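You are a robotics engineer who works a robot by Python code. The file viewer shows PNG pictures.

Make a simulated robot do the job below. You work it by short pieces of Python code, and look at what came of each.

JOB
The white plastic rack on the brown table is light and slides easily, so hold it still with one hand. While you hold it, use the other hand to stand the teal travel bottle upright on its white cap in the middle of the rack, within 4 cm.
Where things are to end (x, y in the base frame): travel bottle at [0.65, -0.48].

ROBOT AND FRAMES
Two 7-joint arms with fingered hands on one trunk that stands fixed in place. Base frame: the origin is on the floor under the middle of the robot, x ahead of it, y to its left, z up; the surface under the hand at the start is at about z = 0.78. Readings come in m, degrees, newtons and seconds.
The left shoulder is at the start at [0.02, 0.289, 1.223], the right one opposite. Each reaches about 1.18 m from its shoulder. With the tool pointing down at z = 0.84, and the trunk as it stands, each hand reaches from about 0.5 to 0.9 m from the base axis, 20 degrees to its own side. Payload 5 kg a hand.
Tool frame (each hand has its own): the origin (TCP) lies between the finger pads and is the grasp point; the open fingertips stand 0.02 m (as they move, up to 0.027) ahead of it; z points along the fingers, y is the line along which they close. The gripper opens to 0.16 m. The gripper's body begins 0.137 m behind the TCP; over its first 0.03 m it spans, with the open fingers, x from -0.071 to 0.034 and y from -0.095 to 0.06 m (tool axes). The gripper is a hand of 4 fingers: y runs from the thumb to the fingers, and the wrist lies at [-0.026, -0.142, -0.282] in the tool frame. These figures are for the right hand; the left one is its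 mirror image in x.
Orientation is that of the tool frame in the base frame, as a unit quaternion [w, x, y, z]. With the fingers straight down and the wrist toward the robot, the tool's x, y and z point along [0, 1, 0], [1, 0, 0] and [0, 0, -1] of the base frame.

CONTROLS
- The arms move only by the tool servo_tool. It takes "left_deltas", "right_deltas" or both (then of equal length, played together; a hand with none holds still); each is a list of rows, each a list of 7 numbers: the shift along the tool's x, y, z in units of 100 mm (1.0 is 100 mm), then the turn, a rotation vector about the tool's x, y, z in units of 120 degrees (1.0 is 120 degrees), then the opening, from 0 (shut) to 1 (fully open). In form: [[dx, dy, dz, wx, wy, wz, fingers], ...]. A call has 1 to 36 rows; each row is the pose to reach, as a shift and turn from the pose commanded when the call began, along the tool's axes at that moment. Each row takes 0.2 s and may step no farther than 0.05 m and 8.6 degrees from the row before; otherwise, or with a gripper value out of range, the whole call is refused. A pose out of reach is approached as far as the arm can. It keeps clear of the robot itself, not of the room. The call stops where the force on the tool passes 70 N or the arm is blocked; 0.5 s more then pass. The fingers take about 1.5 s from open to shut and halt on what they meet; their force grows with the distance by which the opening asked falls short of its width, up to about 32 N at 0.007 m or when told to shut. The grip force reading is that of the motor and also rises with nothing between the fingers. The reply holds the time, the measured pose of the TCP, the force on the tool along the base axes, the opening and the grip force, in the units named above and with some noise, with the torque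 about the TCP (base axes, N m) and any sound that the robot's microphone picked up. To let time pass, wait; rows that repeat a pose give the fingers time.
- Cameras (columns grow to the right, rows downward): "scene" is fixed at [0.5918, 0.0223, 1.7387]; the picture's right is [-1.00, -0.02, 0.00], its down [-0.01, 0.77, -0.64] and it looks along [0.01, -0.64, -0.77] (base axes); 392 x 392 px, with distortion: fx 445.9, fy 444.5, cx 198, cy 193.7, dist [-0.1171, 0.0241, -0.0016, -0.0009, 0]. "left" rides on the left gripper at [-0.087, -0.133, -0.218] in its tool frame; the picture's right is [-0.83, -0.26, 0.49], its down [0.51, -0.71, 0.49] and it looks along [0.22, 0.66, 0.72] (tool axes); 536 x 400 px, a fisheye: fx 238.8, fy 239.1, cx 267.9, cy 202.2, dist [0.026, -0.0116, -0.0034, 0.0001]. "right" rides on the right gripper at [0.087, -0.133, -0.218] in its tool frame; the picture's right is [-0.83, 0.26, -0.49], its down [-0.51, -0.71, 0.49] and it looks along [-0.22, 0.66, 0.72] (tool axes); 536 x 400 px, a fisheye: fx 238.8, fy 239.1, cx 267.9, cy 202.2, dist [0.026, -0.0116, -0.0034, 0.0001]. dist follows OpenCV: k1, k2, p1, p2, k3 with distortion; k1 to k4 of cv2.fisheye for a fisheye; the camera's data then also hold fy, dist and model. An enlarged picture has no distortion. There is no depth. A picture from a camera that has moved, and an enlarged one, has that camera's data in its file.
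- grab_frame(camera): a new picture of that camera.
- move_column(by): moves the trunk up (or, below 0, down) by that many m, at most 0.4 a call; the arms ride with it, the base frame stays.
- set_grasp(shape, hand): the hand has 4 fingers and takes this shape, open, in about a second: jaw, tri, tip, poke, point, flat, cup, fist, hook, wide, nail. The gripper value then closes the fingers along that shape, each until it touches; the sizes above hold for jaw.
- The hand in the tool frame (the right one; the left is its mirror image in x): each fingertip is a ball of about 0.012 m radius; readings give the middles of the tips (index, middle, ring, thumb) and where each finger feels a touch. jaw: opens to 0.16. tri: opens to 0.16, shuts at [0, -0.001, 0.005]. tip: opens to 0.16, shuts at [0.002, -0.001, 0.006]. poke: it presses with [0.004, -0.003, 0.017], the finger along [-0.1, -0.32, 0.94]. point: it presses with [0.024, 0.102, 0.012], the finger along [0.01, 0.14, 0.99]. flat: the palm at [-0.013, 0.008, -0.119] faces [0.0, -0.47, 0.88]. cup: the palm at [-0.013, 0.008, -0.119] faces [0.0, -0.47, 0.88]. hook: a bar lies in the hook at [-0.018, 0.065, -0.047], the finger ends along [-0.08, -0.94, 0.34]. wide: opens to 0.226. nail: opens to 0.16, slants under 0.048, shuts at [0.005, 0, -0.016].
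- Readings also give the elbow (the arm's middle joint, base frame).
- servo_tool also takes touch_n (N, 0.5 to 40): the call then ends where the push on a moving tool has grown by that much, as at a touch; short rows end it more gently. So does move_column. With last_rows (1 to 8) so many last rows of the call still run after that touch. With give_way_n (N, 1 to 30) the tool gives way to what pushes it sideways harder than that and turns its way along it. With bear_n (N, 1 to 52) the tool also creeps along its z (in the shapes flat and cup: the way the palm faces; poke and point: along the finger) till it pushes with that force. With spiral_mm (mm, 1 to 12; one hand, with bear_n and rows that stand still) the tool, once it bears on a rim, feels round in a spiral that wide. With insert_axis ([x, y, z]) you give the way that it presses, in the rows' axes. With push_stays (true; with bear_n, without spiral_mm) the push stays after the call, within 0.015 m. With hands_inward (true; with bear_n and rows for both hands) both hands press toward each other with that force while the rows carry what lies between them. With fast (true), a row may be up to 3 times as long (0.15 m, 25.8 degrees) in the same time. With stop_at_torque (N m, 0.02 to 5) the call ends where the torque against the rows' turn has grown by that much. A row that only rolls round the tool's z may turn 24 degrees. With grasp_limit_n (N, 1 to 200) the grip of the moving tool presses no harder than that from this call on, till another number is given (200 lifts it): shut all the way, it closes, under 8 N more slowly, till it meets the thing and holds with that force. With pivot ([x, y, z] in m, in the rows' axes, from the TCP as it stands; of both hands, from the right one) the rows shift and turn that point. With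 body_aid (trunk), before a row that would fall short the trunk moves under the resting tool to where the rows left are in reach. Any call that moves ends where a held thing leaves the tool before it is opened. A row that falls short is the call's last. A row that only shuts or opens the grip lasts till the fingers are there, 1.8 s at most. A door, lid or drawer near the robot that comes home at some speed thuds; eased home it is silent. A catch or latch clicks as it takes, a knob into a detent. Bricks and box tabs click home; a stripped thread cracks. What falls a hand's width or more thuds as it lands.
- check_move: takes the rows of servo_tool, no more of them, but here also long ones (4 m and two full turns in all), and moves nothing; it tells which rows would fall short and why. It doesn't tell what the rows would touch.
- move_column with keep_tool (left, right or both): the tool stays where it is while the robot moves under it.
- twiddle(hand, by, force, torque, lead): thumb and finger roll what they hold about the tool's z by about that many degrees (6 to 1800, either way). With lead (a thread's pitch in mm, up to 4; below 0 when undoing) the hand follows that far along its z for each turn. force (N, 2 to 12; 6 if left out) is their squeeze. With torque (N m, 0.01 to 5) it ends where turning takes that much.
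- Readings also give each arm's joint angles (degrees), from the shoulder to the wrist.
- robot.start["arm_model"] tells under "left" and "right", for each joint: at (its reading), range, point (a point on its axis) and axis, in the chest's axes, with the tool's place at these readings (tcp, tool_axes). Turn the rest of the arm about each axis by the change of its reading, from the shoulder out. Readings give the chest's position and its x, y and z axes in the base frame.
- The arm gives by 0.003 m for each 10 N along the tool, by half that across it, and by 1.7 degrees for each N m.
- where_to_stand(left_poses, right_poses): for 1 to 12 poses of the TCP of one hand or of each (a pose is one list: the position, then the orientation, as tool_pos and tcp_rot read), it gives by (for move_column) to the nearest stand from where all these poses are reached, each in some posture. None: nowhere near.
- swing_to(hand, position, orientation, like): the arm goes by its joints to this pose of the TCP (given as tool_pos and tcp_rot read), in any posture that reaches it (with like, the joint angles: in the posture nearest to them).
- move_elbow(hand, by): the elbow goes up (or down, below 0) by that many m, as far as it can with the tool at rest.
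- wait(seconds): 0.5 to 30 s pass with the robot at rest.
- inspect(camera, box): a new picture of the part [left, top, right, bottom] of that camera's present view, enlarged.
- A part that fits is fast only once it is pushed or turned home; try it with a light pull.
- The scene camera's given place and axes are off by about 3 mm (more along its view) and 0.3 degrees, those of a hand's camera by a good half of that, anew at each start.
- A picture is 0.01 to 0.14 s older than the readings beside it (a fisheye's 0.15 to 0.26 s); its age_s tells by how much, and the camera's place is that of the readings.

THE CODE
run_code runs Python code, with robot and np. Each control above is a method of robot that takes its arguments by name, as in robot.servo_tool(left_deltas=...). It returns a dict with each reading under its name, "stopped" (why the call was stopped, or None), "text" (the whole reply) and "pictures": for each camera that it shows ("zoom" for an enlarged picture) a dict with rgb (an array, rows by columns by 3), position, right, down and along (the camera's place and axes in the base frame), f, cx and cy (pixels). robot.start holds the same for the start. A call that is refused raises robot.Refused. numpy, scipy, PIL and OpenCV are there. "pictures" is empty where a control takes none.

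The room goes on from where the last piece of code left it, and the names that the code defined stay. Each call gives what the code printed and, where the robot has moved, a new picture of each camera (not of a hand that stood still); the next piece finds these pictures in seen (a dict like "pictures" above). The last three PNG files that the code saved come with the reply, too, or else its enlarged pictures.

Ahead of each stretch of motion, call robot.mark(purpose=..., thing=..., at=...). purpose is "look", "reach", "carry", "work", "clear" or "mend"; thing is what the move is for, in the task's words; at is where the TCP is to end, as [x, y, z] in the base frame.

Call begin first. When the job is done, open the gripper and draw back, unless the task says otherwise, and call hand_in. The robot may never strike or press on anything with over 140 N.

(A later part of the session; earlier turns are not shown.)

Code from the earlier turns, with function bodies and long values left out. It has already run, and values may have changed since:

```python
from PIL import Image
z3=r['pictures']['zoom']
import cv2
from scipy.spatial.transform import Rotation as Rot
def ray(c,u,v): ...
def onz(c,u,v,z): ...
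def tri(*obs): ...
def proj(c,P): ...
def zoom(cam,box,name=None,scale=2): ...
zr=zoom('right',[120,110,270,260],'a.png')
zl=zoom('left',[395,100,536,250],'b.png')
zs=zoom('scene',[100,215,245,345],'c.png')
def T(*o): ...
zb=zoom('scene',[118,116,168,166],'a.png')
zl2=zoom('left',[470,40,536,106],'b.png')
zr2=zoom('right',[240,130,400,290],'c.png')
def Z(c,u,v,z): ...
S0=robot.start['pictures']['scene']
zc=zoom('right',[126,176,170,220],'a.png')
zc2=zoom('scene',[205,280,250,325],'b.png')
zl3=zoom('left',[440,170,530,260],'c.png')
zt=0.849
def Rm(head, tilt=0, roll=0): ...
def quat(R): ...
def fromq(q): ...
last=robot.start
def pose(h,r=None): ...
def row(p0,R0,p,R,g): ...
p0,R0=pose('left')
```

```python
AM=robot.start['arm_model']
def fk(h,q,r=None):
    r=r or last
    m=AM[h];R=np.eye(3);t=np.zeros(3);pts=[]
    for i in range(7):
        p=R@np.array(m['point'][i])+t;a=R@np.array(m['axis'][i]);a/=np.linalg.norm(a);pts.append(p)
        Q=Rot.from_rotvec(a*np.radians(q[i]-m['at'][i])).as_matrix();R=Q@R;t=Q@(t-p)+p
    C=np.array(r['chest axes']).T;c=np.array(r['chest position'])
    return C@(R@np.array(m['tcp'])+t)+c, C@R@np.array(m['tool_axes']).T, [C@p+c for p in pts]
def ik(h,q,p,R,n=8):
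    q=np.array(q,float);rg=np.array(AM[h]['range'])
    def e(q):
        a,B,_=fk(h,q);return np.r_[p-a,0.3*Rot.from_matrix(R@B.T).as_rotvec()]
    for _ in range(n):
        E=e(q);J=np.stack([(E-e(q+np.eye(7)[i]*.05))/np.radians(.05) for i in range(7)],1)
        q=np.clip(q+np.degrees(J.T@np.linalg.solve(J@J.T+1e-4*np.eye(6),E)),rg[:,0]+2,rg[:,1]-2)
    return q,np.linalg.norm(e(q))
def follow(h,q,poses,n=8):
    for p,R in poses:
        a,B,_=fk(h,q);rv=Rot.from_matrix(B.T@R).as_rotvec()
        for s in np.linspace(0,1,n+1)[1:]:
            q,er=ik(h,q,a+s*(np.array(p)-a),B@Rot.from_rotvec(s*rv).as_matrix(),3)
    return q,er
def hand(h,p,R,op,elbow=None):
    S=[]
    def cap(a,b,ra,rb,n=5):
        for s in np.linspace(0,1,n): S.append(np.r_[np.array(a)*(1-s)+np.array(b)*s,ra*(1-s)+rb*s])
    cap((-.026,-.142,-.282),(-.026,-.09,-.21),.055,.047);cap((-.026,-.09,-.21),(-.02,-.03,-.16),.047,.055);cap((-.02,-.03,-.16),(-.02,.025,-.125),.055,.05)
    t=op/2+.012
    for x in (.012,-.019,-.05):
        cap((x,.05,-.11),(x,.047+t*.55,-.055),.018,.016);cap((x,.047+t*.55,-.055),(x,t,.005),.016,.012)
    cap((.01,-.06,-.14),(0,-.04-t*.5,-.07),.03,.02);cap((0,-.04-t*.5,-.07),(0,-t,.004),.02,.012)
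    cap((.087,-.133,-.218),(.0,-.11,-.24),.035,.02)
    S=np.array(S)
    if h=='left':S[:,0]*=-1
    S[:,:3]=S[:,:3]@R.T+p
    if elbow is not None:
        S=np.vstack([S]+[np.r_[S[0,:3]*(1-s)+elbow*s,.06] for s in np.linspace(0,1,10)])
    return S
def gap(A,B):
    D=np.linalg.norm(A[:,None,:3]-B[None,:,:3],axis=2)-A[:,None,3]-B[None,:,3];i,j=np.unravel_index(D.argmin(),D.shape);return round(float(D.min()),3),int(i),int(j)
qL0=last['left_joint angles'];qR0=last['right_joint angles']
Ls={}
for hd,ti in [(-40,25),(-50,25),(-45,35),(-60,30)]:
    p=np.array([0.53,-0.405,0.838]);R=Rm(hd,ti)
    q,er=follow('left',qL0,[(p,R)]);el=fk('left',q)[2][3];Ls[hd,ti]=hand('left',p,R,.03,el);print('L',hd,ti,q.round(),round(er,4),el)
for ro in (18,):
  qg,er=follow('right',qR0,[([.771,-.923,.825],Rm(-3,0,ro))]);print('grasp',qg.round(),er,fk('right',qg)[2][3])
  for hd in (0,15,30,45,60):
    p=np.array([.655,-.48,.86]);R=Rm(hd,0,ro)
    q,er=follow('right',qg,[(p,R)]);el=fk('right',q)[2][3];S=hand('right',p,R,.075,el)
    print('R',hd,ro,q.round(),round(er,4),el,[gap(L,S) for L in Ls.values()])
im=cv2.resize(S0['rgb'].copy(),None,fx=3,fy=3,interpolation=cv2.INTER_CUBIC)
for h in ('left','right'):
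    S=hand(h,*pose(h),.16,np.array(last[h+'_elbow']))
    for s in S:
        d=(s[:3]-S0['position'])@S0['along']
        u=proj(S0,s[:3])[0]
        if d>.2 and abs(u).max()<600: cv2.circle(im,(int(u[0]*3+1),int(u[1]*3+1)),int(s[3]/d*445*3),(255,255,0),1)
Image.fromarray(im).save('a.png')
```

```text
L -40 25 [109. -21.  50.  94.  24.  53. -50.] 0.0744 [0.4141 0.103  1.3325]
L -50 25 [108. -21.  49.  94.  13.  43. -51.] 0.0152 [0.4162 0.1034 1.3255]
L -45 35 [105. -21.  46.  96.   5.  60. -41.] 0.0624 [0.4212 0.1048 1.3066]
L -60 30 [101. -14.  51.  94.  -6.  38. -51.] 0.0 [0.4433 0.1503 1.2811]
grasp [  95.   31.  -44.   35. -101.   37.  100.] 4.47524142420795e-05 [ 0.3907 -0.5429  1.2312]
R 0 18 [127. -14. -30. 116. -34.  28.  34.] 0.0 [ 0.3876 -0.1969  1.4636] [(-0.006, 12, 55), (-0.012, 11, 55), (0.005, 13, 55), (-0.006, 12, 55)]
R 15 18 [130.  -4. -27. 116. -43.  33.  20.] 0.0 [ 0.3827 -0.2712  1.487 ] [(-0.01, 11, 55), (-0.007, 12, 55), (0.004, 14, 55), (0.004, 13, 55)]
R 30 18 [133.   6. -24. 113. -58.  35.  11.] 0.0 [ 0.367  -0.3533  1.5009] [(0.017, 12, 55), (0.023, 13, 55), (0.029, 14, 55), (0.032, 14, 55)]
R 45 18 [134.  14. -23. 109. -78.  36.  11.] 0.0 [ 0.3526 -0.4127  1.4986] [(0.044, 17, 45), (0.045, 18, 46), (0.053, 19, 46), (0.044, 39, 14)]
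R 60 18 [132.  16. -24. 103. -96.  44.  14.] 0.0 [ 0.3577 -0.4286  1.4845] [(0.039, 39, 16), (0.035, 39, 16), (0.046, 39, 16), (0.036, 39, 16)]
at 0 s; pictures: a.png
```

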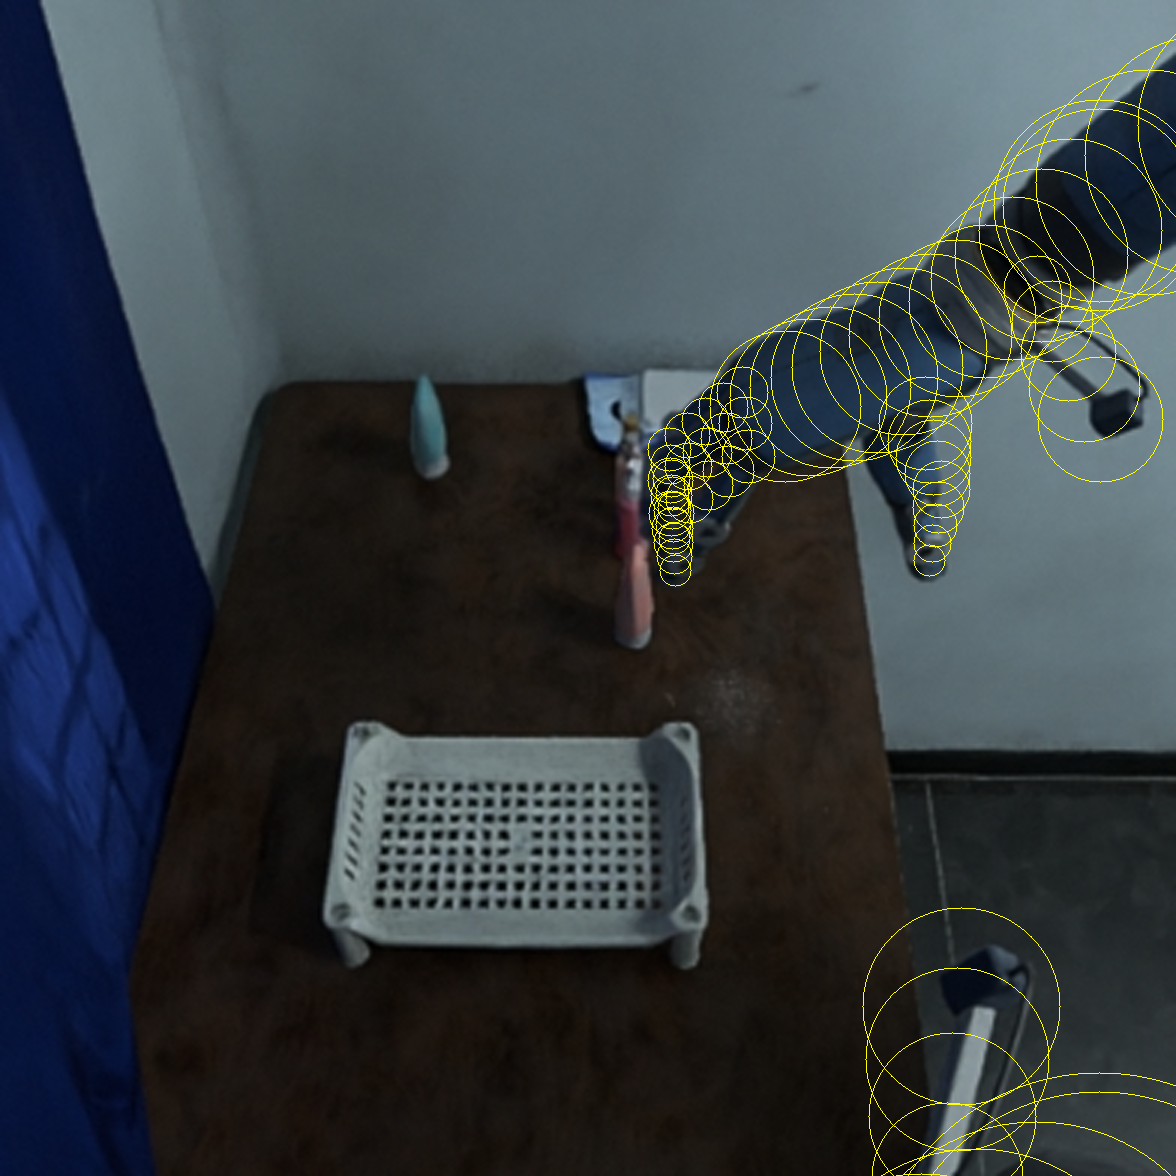

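```python
from scipy.interpolate import CubicSpline, PchipInterpolator
def path(h,wps,g0,step=0.036,turn=6.5,nmin=3,r=None):
    """wps: list of (p,R,g). Smooth rows through the waypoints, eased at both ends."""
    p0,R0=cmd[h]
    X=[np.r_[p0,0,0,0,g0]]+[np.r_[p,np.degrees(Rot.from_matrix(R0.T@R).as_rotvec()),g] for p,R,g in wps]
    X=np.array(X);d=np.diff(X,axis=0)
    L=np.r_[0,np.cumsum(np.maximum(np.maximum(np.linalg.norm(d[:,:3],axis=1)/step,np.linalg.norm(d[:,3:6],axis=1)/turn),1e-3))]
    f=PchipInterpolator(L,X)
    u=np.linspace(0,L[-1],400);Y=f(u);d=np.diff(Y,axis=0)
    A=np.r_[0,np.cumsum(np.maximum(np.maximum(np.linalg.norm(d[:,:3],axis=1)/step,np.linalg.norm(d[:,3:6],axis=1)/turn),1e-6))]
    n=max(nmin,int(np.ceil(A[-1]+2.5)))
    w=np.array([min(1,(i+.7)/2.6,(n-i-.5)/3.0) for i in range(n)]);s=np.cumsum(w)/w.sum()*A[-1]
    Y=f(np.interp(s,A,u))
    poses=[(y[:3],R0@Rot.from_rotvec(np.radians(y[3:6])).as_matrix(),float(np.clip(y[6],0,1))) for y in Y]
    return [[float(v) for v in row(p0,R0,p,R,g)] for p,R,g in poses],poses
cmd={h:pose(h) for h in ('left','right')}
def go(h,rows,poses,**kw):
    global last
    r=robot.servo_tool(**{h+'_deltas':rows},**kw);last=r
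    cmd[h]=(poses[-1][0],poses[-1][1]) if not r['stopped'] else pose(h,r)
    print(r['text']);return r
C=np.array([0.5293,-0.4039,0.]);RL=Rm(-55,20)
fw=np.array([np.cos(np.radians(-55)),np.sin(np.radians(-55)),0])
PL=C+0.001*fw+[0,0,0.845]
for hd in (40,45,50,55):
    R=Rm(hd,0,16);p=np.array([.657,-.481,.86]);print(hd,gap(hand('left',PL,RL,.033),hand('right',p,R,.075)))
pre=PL-0.055*RL[:,2]
rows,ps=path('left',[(PL-0.12*RL[:,2]+[0.01,0.02,0],Rm(-50,18),.55),(pre,RL,.5)],1.0)
print(len(rows));print(robot.check_move(left_deltas=rows+[row(*cmd['left'],PL,RL,.5)])['text'])
SR=hand('right',*pose('right'),.16,np.array(last['right_elbow']))
print([gap(hand('left',p,R,g*.16),SR)[0] for p,R,g in ps]);print(np.array([p for p,_,_ in ps]))
```

```text
40 (0.036, 14, 45)
45 (0.039, 37, 13)
50 (0.037, 38, 14)
55 (0.035, 38, 14)
14
every row is in reach
left fingertips at the last pose, as now bent (base frame): [[0.57, -0.481, 0.874], [0.595, -0.465, 0.873], [0.618, -0.447, 0.879], [0.48, -0.332, 0.812]]
[0.311, 0.297, 0.277, 0.261, 0.246, 0.235, 0.226, 0.219, 0.197, 0.17, 0.148, 0.136, 0.132, 0.13]
[[ 0.5924 -0.0826  1.0619]
 [ 0.5845 -0.102   1.0612]
 [ 0.5726 -0.1319  1.0582]
 [ 0.5612 -0.1623  1.053 ]
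 [ 0.5502 -0.1931  1.0452]
 [ 0.5401 -0.2242  1.0345]
 [ 0.5313 -0.2547  1.0212]
 [ 0.5242 -0.2844  1.0052]
 [ 0.5191 -0.3131  0.9869]
 [ 0.5166 -0.3406  0.9663]
 [ 0.5165 -0.3648  0.942 ]
 [ 0.5175 -0.3792  0.9172]
 [ 0.5186 -0.3868  0.9018]
 [ 0.5191 -0.3893  0.8967]]
at 0 s; pictures: scene
```

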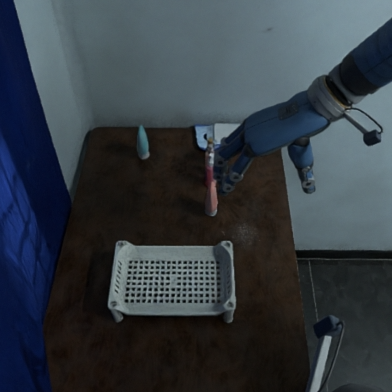

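```python
robot.mark(purpose='reach',thing='white plastic rack',at=[float(v) for v in PL])
r=go('left',rows,ps)
```

```text
time: 4.2
left_tool_pos: [0.5183, -0.3878, 0.8991]
left_tcp_rot: [0.166, 0.939, 0.298, 0.052]
left_ft_force: [0.2, 0.4, 0.7]
left_ft_torque: [-0.01, -0.05, 0.03]
left_opening: 0.0796
left_gripper_force: 0.1
left_shape: jaw
left_fingertips: [[-0.0103, 0.0519, 0.0073], [0.0191, 0.0523, 0.0053], [0.0481, 0.0538, -0.0004], [0.0002, -0.0537, 0.0047]]
left_joint angles: [112.3, -14.1, 57.5, 98.8, 25.2, 36.1, -67.8]
left_elbow: [0.4232, 0.1545, 1.3672]
right_tool_pos: [0.4524, -0.605, 1.0165]
right_tcp_rot: [-0.001, 0.707, 0.707, 0.0]
right_ft_force: [-0.8, -0.4, 1.2]
right_ft_torque: [0.02, -0.04, 0.0]
right_opening: 0.1598
right_gripper_force: 0.1
right_shape: jaw
right_fingertips: [[0.0116, 0.0904, 0.0053], [-0.0187, 0.0921, 0.0059], [-0.0483, 0.0925, 0.0], [0.0001, -0.0931, 0.0034]]
right_joint angles: [156.7, 7.2, -53.6, 126.9, -94.3, 41.7, 57.7]
right_elbow: [0.2132, -0.3722, 1.6206]
left joints allow a turn about the tool's z of: [100.0, -70.0]
trunk travel left (down, up): [-0.225, 0.465]
chest position: [0.007, -0.0048, 1.2212]
chest axes: [[1.0, 0.0, -0.0059], [0.0, 1.0, 0.0044], [0.0059, -0.0044, 1.0]]
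at 4 s; pictures: scene, left
```

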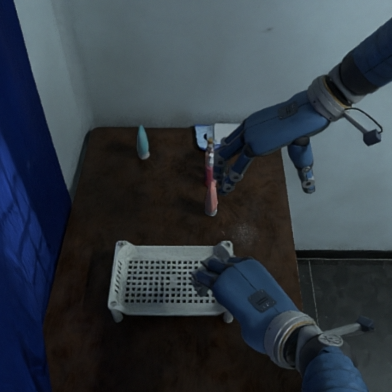

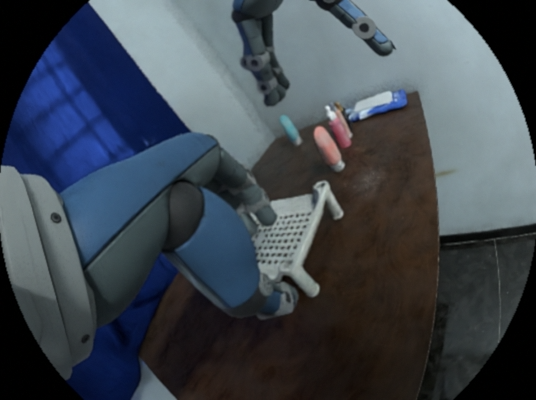

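```python
za=zoom('left',[240,215,340,315],'a.png'); zb2=zoom('left',[268,105,318,155],'b.png'); zc3=zoom('right',[110,130,250,270],'c.png')
print(proj(za,[[0.5293,-0.4039,0.849],[0.5293,-0.404,0.780]])*2+.5)
print(proj(zb2,[[0.771,-0.923,0.778],[0.771,-0.923,0.82],[0.771,-0.923,0.88]])*2+.5)
```

```text
[[493.9072 501.9447]
 [731.829  773.2214]]
[[614.4117 806.9387]
 [510.1389 631.0761]
 [351.9745 364.3216]]
at 4 s; pictures: a.png, b.png, c.png
```

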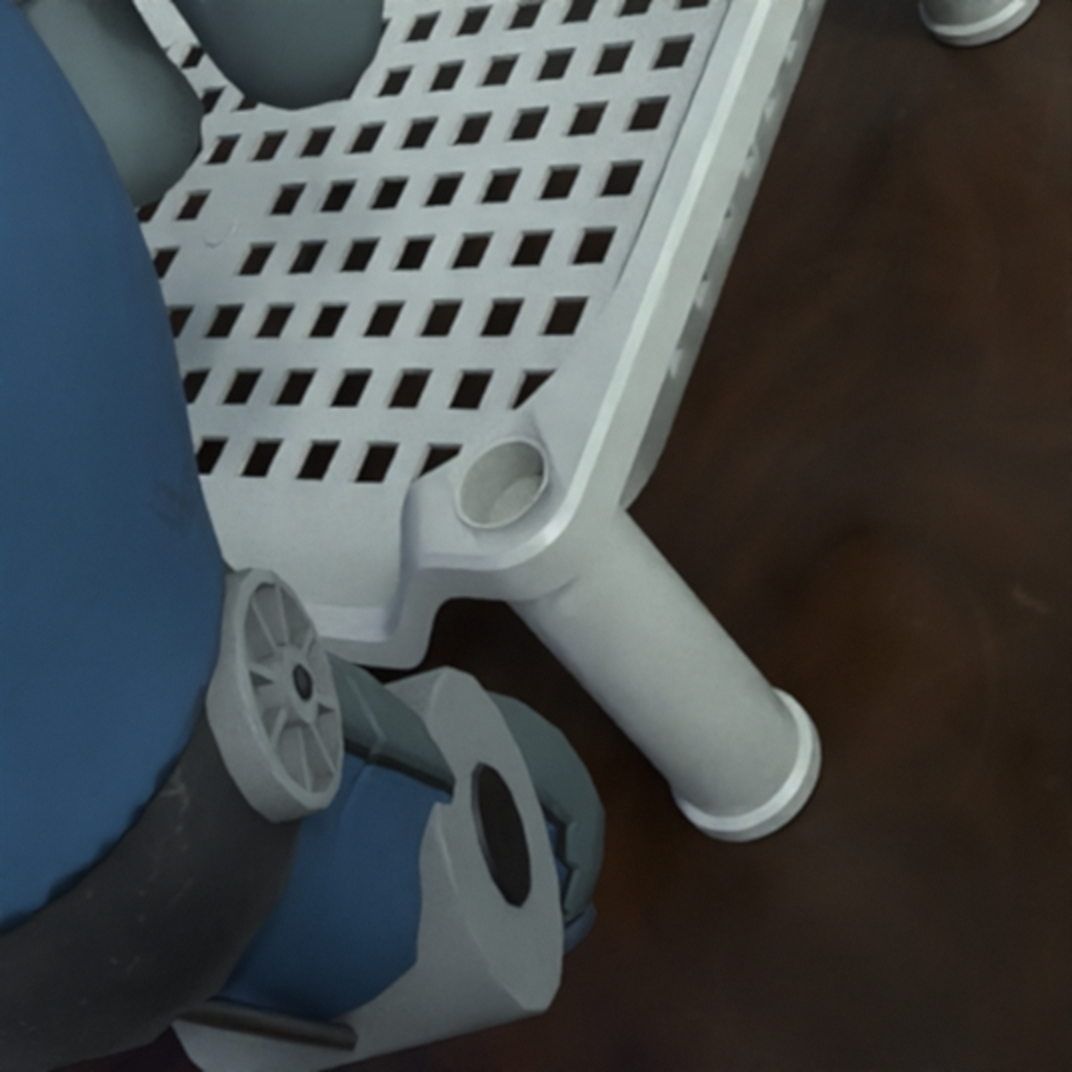

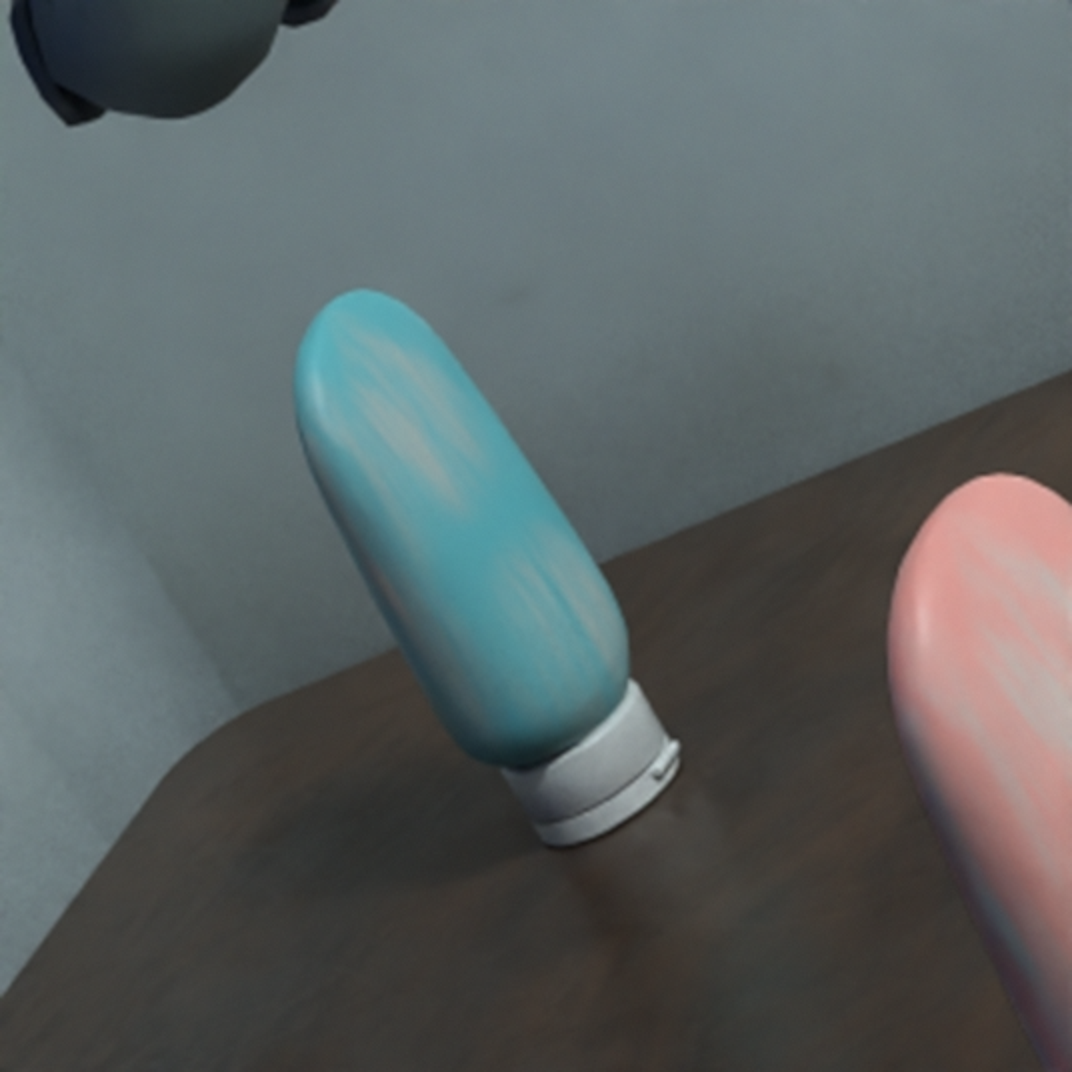

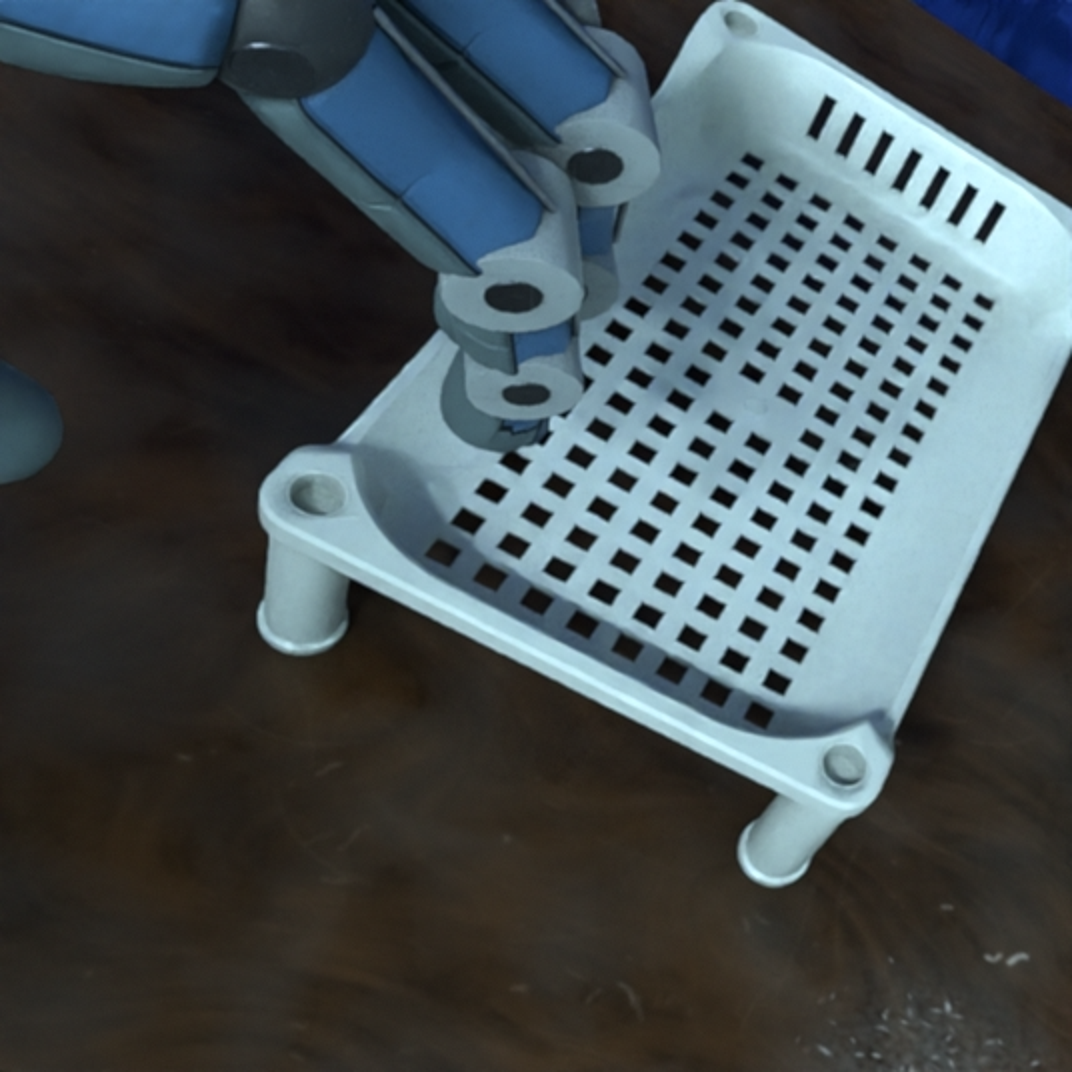

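```python
PL=C+0.002*fw+[0,0,0.840]
rows,ps=path('left',[(PL,RL,.36)],.5,step=.02)
r=go('left',rows,ps)
p,R=pose('left');print('tips',np.array(r['left_fingertips'])@R.T+p)
zc3=zoom('right',[110,150,210,250],'c.png');za=zoom('left',[220,190,320,290],'a.png')
```

```text
time: 5.9
left_tool_pos: [0.5307, -0.4032, 0.8425]
left_tcp_rot: [0.167, 0.939, 0.296, 0.053]
left_ft_force: [-0.3, 0.2, -0.2]
left_ft_torque: [-0.01, 0.0, -0.02]
left_opening: 0.0564
left_gripper_force: 0.0
left_shape: jaw
left_fingertips: [[-0.012, 0.0403, 0.0067], [0.0193, 0.0417, 0.006], [0.0481, 0.0428, 0.0006], [0.0, -0.0429, 0.0051]]
left_joint angles: [105.0, -16.4, 55.2, 92.9, 20.2, 36.2, -67.8]
left_elbow: [0.4298, 0.1365, 1.3129]
right_tool_pos: [0.4524, -0.605, 1.0166]
right_tcp_rot: [-0.001, 0.707, 0.707, 0.0]
right_ft_force: [0.0, -0.8, -0.5]
right_ft_torque: [0.03, 0.02, 0.0]
right_opening: 0.1598
right_gripper_force: 0.0
right_shape: jaw
right_fingertips: [[0.0116, 0.0904, 0.0053], [-0.0187, 0.0921, 0.0059], [-0.0483, 0.0925, 0.0], [0.0001, -0.0931, 0.0034]]
right_joint angles: [156.8, 7.1, -53.6, 127.0, -94.3, 41.7, 57.7]
right_elbow: [0.2121, -0.3726, 1.6181]
left joints allow a turn about the tool's z of: [90.0, -60.0]
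trunk travel left (down, up): [-0.225, 0.465]
chest position: [0.0072, -0.005, 1.2207]
chest axes: [[1.0, 0.0, -0.0061], [0.0, 1.0, 0.0046], [0.0061, -0.0046, 1.0]]
tips [[ 0.5439 -0.443   0.8501]
 [ 0.5701 -0.4259  0.8513]
 [ 0.5933 -0.4087  0.8567]
 [ 0.5086 -0.3716  0.8229]]
at 6 s; pictures: scene, left, c.png, a.png
```

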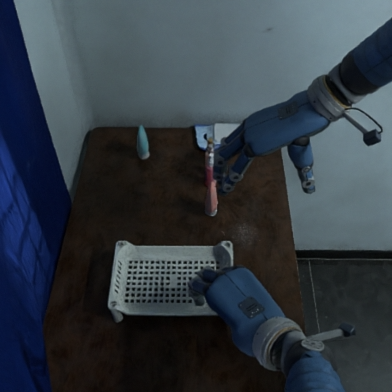

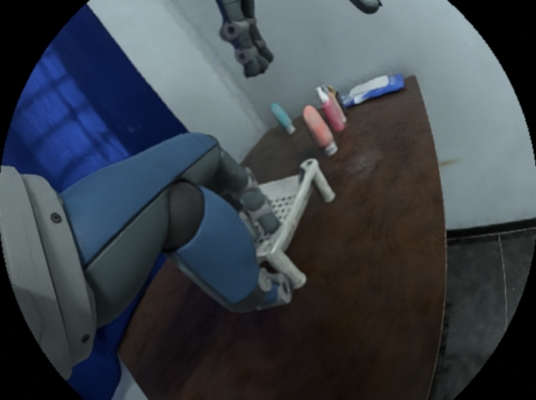

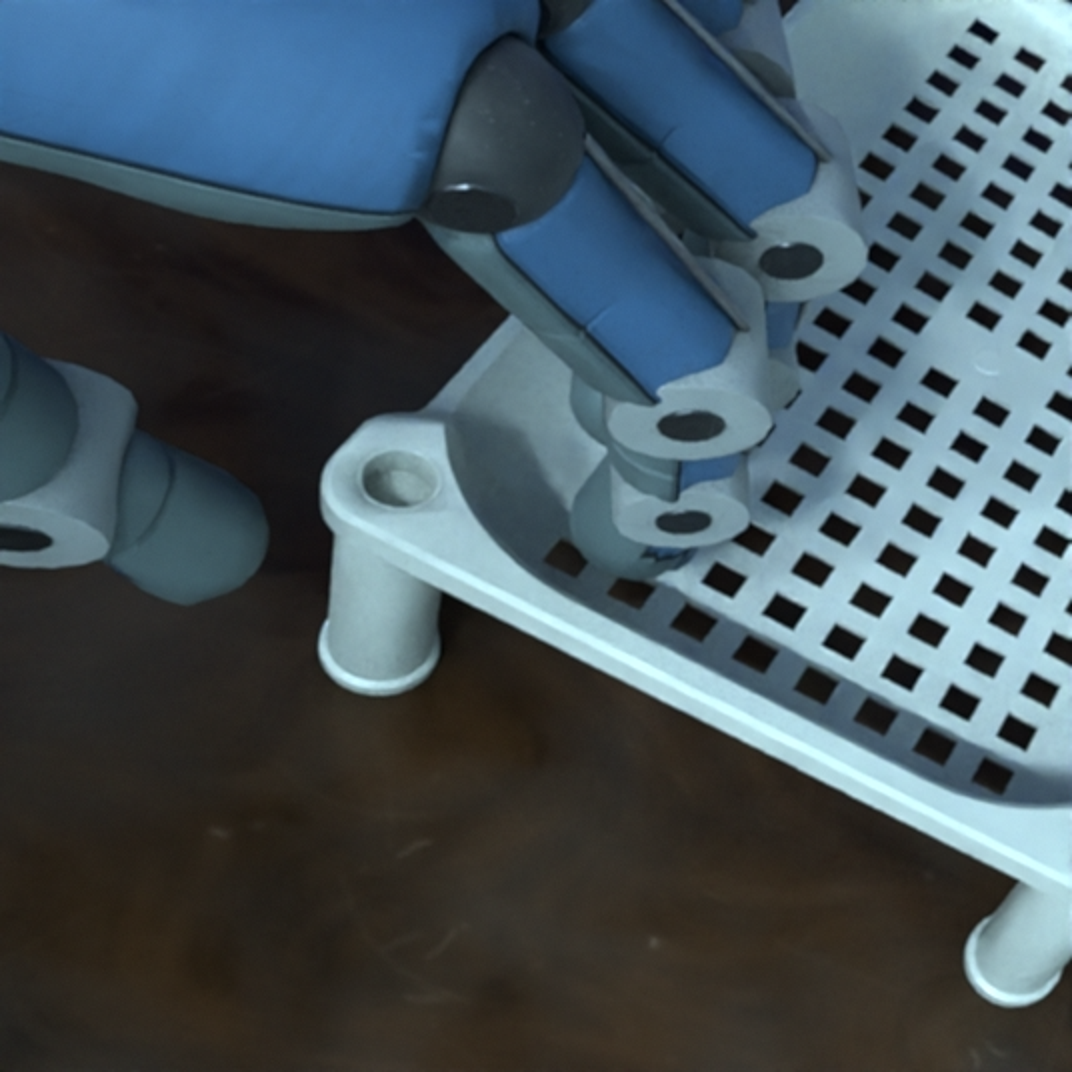

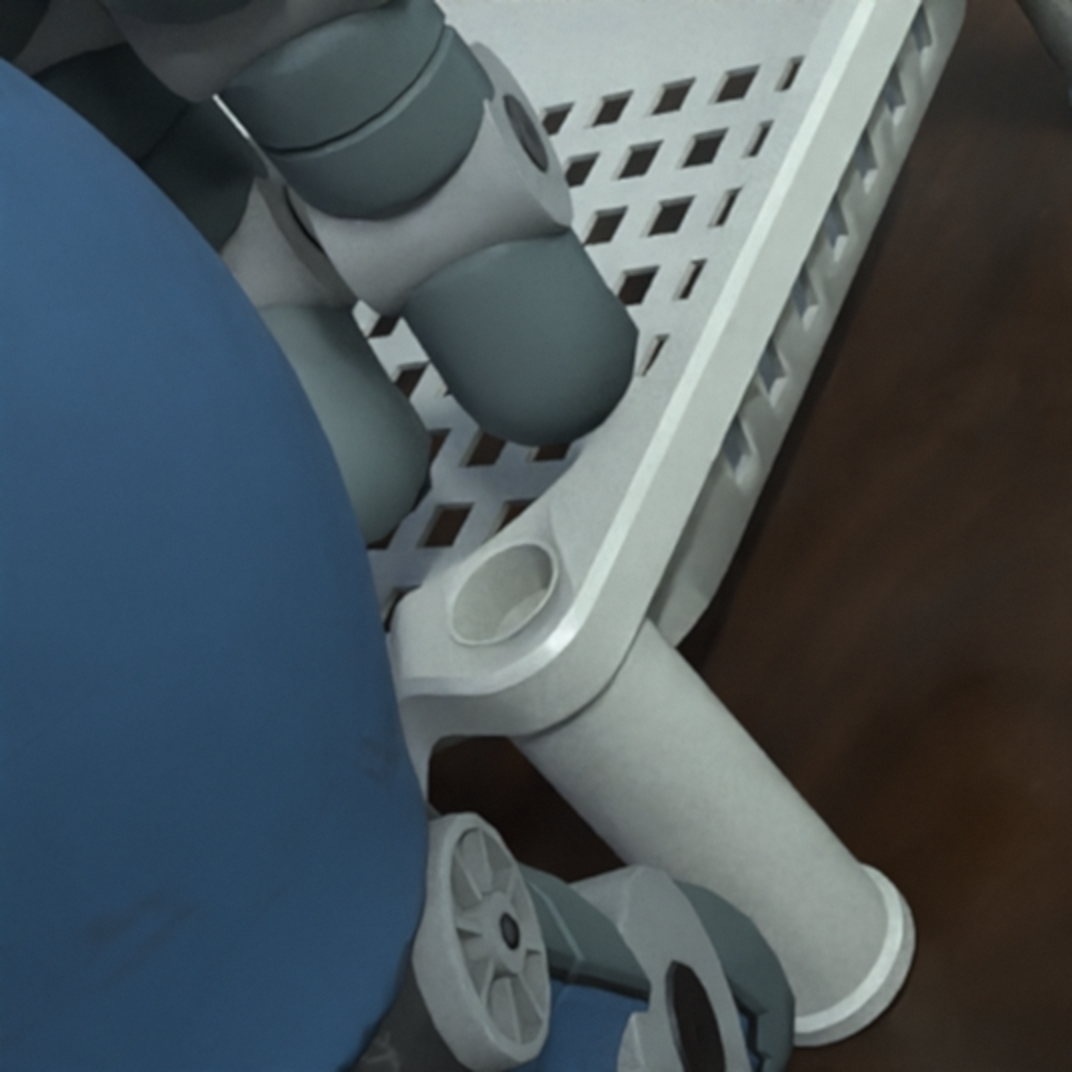

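```python
PL2=PL+0.002*fw+[0,0,-0.003]
robot.mark(purpose='work',thing='white plastic rack',at=[float(v) for v in PL2])
rows=[row(*cmd['left'],PL2,RL,.3),row(*cmd['left'],PL2,RL,0)]
r=go('left',rows,[(PL2,RL,0)],grasp_limit_n=7.5)
p,R=pose('left');print('tips',np.array(r['left_fingertips'])@R.T+p)
zc4=zoom('right',[110,110,270,270],'c.png');za=zoom('left',[220,190,320,290],'a.png')
RACK=np.array([[0.5293,-0.4039,0.849],[0.5314,-0.5582,0.8504],[0.7826,-0.3982,0.8508],[0.7855,-0.5544,0.8497],[0.6574,-0.4788,0.8135]])
print(proj(zc4,RACK)*2+.5)
```

```text
time: 7.7
left_tool_pos: [0.53, -0.4052, 0.8397]
left_tcp_rot: [0.167, 0.939, 0.296, 0.053]
left_ft_force: [0.5, -0.9, 1.0]
left_ft_torque: [-0.02, -0.04, -0.02]
left_opening: 0.0238
left_gripper_force: 2.8
left_shape: jaw
left_fingertips: [[-0.011, 0.0273, 0.0075], [0.0188, 0.0181, 0.0077], [0.0486, 0.0157, 0.0], [0.0001, -0.0308, 0.0053]]
left_touch: [-, [0.0157, 0.0075, 0.007], -, [-0.001, -0.0199, 0.0095]]
left_joint angles: [104.7, -16.7, 55.1, 92.5, 20.1, 36.2, -67.8]
left_elbow: [0.4316, 0.1301, 1.3104]
right_tool_pos: [0.4524, -0.6051, 1.0165]
right_tcp_rot: [-0.001, 0.707, 0.707, 0.0]
right_ft_force: [-0.2, -0.2, 0.2]
right_ft_torque: [-0.01, -0.01, 0.0]
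right_opening: 0.1598
right_gripper_force: 0.1
right_shape: jaw
right_fingertips: [[0.0116, 0.0904, 0.0053], [-0.0187, 0.0921, 0.0059], [-0.0483, 0.0925, 0.0], [0.0001, -0.0931, 0.0034]]
right_joint angles: [156.8, 7.1, -53.6, 126.9, -94.3, 41.7, 57.7]
right_elbow: [0.2121, -0.3726, 1.6181]
left joints allow a turn about the tool's z of: [90.0, -60.0]
trunk travel left (down, up): [-0.225, 0.465]
chest position: [0.0072, -0.0051, 1.2207]
chest axes: [[1.0, 0.0, -0.006], [0.0, 1.0, 0.0046], [0.006, -0.0046, 1.0]]
tips [[ 0.5372 -0.4346  0.8421]
 [ 0.5567 -0.4105  0.8387]
 [ 0.5783 -0.3894  0.8451]
 [ 0.5146 -0.383   0.8241]]
[[302.9743 573.0988]
 [761.1818 809.5056]
 [672.4373 158.7846]
 [983.731  357.7935]
 [685.818  496.4507]]
at 8 s; pictures: scene, left, c.png, a.png
```

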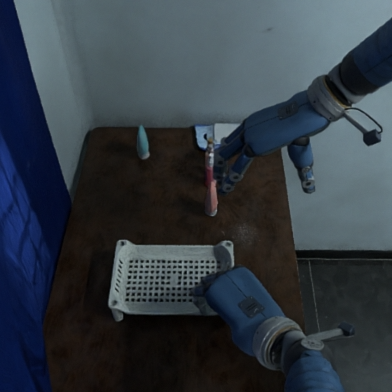

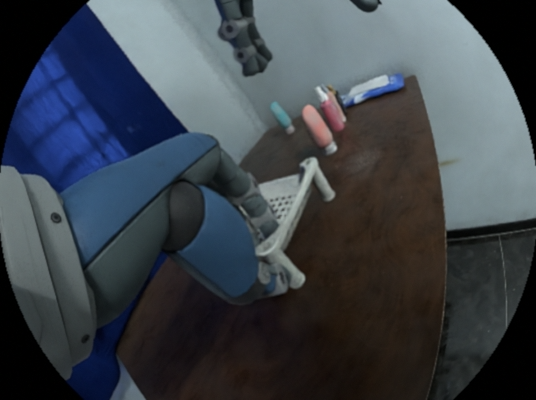

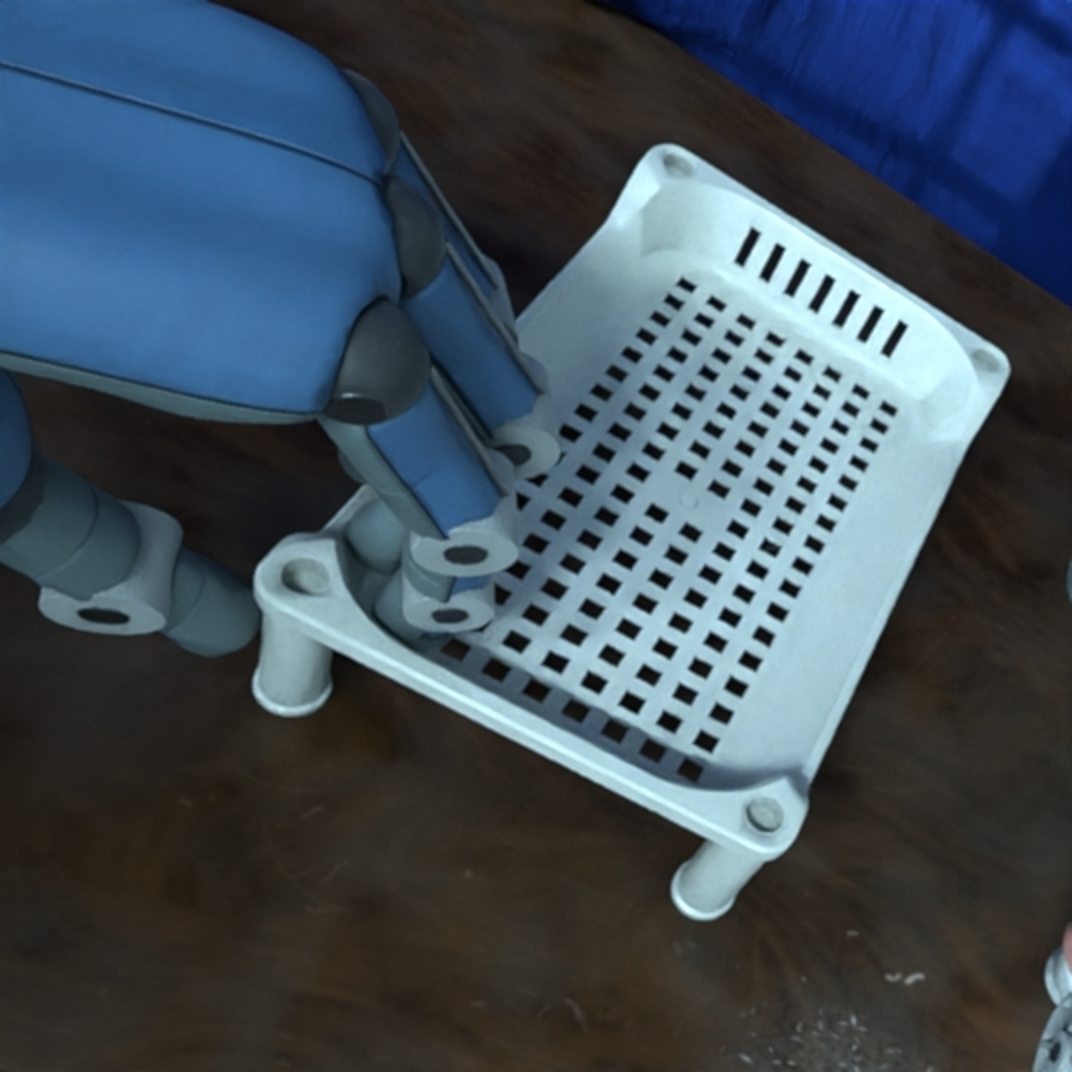

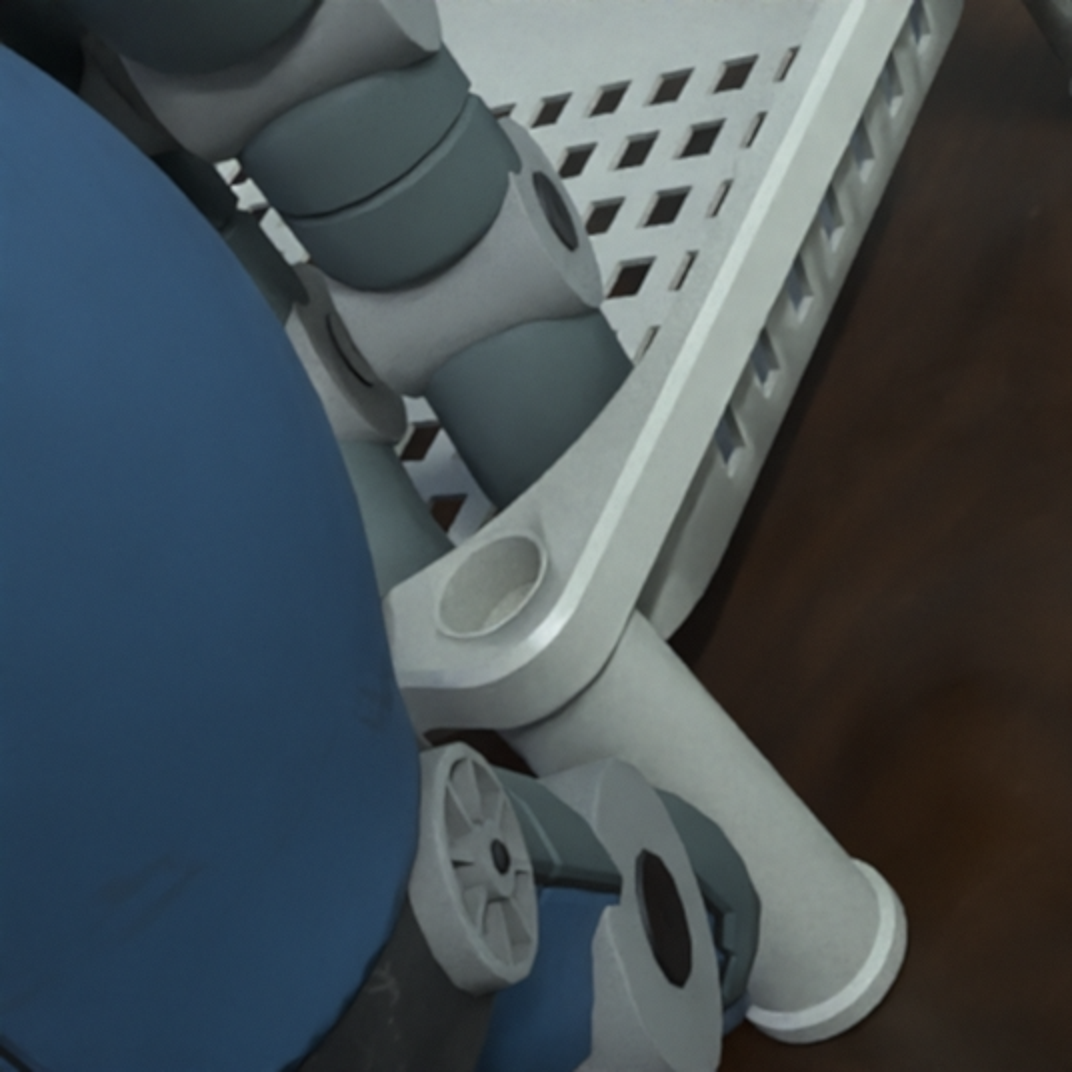

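```python
print(T((zb,405,620),(zb2,611,800)))
B=np.array([0.7708,-0.9225,0.778]);G=np.array([-0.003,0.001,0.006])
for hd,ro in [(-8,16),(-10,14),(-5,18)]:
    RG=Rm(hd,0,ro);PG=B+[0,0,0.046]-RG@G
    rows,ps=path('right',[(PG+[-0.06,0.07,0.16],Rm(hd*.8,0,ro*.8),.66),(PG+[0,0.005,0.105],RG,.6)],1.0)
    print(hd,ro,PG,len(rows),robot.check_move(right_deltas=rows+[row(*cmd['right'],PG+[0,0,.05],RG,.5),row(*cmd['right'],PG,RG,.5)])['text'])
    print(follow('right',last['right_joint angles'],[(PG,RG)]))
print(np.array([p for p,_,_ in ps]))
print([round(float((lambda S:(S[:,2]-S[:,3]).min())(hand('right',p,R,g*.16))),3) for p,R,g in ps])
```

```text
(array([ 0.7702, -0.9215,  0.78  ]), [0.0003, 0.0003])
-8 16 [ 0.7704 -0.9179  0.8289] 16 every row is in reach
right fingertips at the last pose, as now bent (base frame): [[0.861, -0.919, 0.823], [0.858, -0.948, 0.83], [0.856, -0.974, 0.844], [0.678, -0.904, 0.828]]
(array([  95.8623,   29.7399,  -46.4019,   36.8241, -102.1493,   36.298 ,
        106.8501]), np.float64(3.571489411908963e-05))
-10 14 [ 0.7706 -0.918   0.8291] 16 every row is in reach
right fingertips at the last pose, as now bent (base frame): [[0.861, -0.922, 0.823], [0.857, -0.952, 0.83], [0.854, -0.978, 0.842], [0.678, -0.901, 0.828]]
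(array([  94.9092,   30.5018,  -47.0757,   34.5559, -103.0516,   37.7232,
        111.6947]), np.float64(5.051506942451335e-05))
-5 18 [ 0.7702 -0.9177  0.8288] 16 every row is in reach
right fingertips at the last pose, as now bent (base frame): [[0.861, -0.915, 0.822], [0.86, -0.944, 0.831], [0.858, -0.969, 0.845], [0.677, -0.909, 0.828]]
(array([  96.8744,   29.4707,  -45.1455,   38.7892, -100.9262,   35.2734,
        100.439 ]), np.float64(2.659749543677737e-05))
[[ 0.4593 -0.611   1.0164]
 [ 0.4762 -0.6257  1.0162]
 [ 0.5019 -0.6485  1.0156]
 [ 0.5274 -0.6715  1.0145]
 [ 0.5528 -0.6946  1.013 ]
 [ 0.5779 -0.7179  1.0108]
 [ 0.6028 -0.7414  1.0082]
 [ 0.6275 -0.7651  1.0049]
 [ 0.6519 -0.789   1.001 ]
 [ 0.676  -0.813   0.9965]
 [ 0.6999 -0.8371  0.9913]
 [ 0.723  -0.861   0.9831]
 [ 0.7431 -0.8826  0.9656]
 [ 0.7583 -0.8994  0.948 ]
 [ 0.7672 -0.9094  0.9373]
 [ 0.7702 -0.9127  0.9338]]
[0.999, 0.999, 0.998, 0.997, 0.995, 0.992, 0.989, 0.986, 0.982, 0.977, 0.972, 0.963, 0.945, 0.928, 0.917, 0.913]
at 8 s; pictures: scene
```

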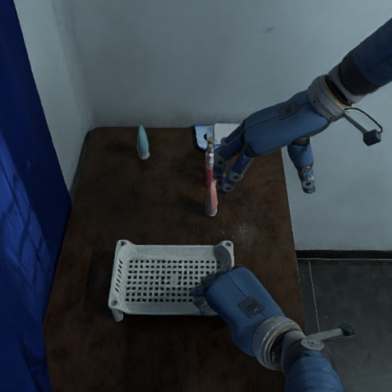

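```python
B=np.array([0.7705,-0.922,0.779])
RG=Rm(-8,0,17);PG=B+[0,0,0.045]-RG@G
rows,ps=path('right',[(PG+[-0.06,0.07,0.155],Rm(-6.5,0,14),.64),(PG+[0,0.005,0.10],RG,.56)],1.0)
robot.mark(purpose='reach',thing='teal travel bottle',at=[float(v) for v in PG])
r=go('right',rows,ps)
u=proj(robot.grab_frame(camera='right')['pictures']['right'],[B,B+[0,0,.11]]);print(u)
c=u.mean(0);zr5=zoom('right',[int(c[0]-55),int(c[1]-55),int(c[0]+55),int(c[1]+55)],'a.png');print(proj(zr5,[B,B+[0,0,.045],B+[0,0,.11]])*2+.5)
zs5=zoom('scene',[105,85,195,175],'b.png')
```

```text
time: 12.3
left_tool_pos: [0.5301, -0.4051, 0.8394]
left_tcp_rot: [0.166, 0.939, 0.296, 0.053]
left_ft_force: [-1.1, 0.1, 0.6]
left_ft_torque: [0.04, 0.05, 0.02]
left_opening: 0.0212
left_gripper_force: 7.8
left_shape: jaw
left_fingertips: [[-0.0099, 0.0242, 0.0065], [0.0189, 0.0169, 0.0055], [0.0485, 0.0159, -0.0004], [0.0007, -0.0283, 0.0049]]
left_touch: [[-0.0143, 0.0155, 0.005], [0.0162, 0.0088, 0.0069], -, [-0.0013, -0.0169, 0.0085]]
left_joint angles: [104.7, -16.6, 55.1, 92.9, 19.9, 36.6, -67.7]
left_elbow: [0.4323, 0.1364, 1.3104]
right_tool_pos: [0.769, -0.9108, 0.9314]
right_tcp_rot: [0.095, 0.745, 0.651, -0.112]
right_ft_force: [-0.4, -0.4, -1.1]
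right_ft_torque: [-0.05, -0.06, -0.01]
right_opening: 0.0909
right_gripper_force: 0.1
right_shape: jaw
right_fingertips: [[0.0097, 0.0563, 0.0068], [-0.0186, 0.0579, 0.0066], [-0.0481, 0.0584, -0.0002], [-0.0004, -0.0589, 0.0053]]
right_joint angles: [108.2, 24.2, -53.0, 48.5, -103.0, 39.6, 104.1]
right_elbow: [0.4017, -0.4957, 1.3259]
right joints allow a turn about the tool's z of: [40.0, -20.0]
trunk travel left (down, up): [-0.225, 0.465]
chest position: [0.0097, -0.0077, 1.222]
chest axes: [[1.0, 0.0001, -0.0081], [0.0, 1.0, 0.006], [0.0081, -0.006, 0.9999]]
[[205.7249 272.2483]
 [250.2962 263.1692]]
[[377.2105 534.1943]
 [519.7575 500.3594]
 [774.1093 439.9866]]
at 12 s; pictures: scene, right, a.png, b.png
```

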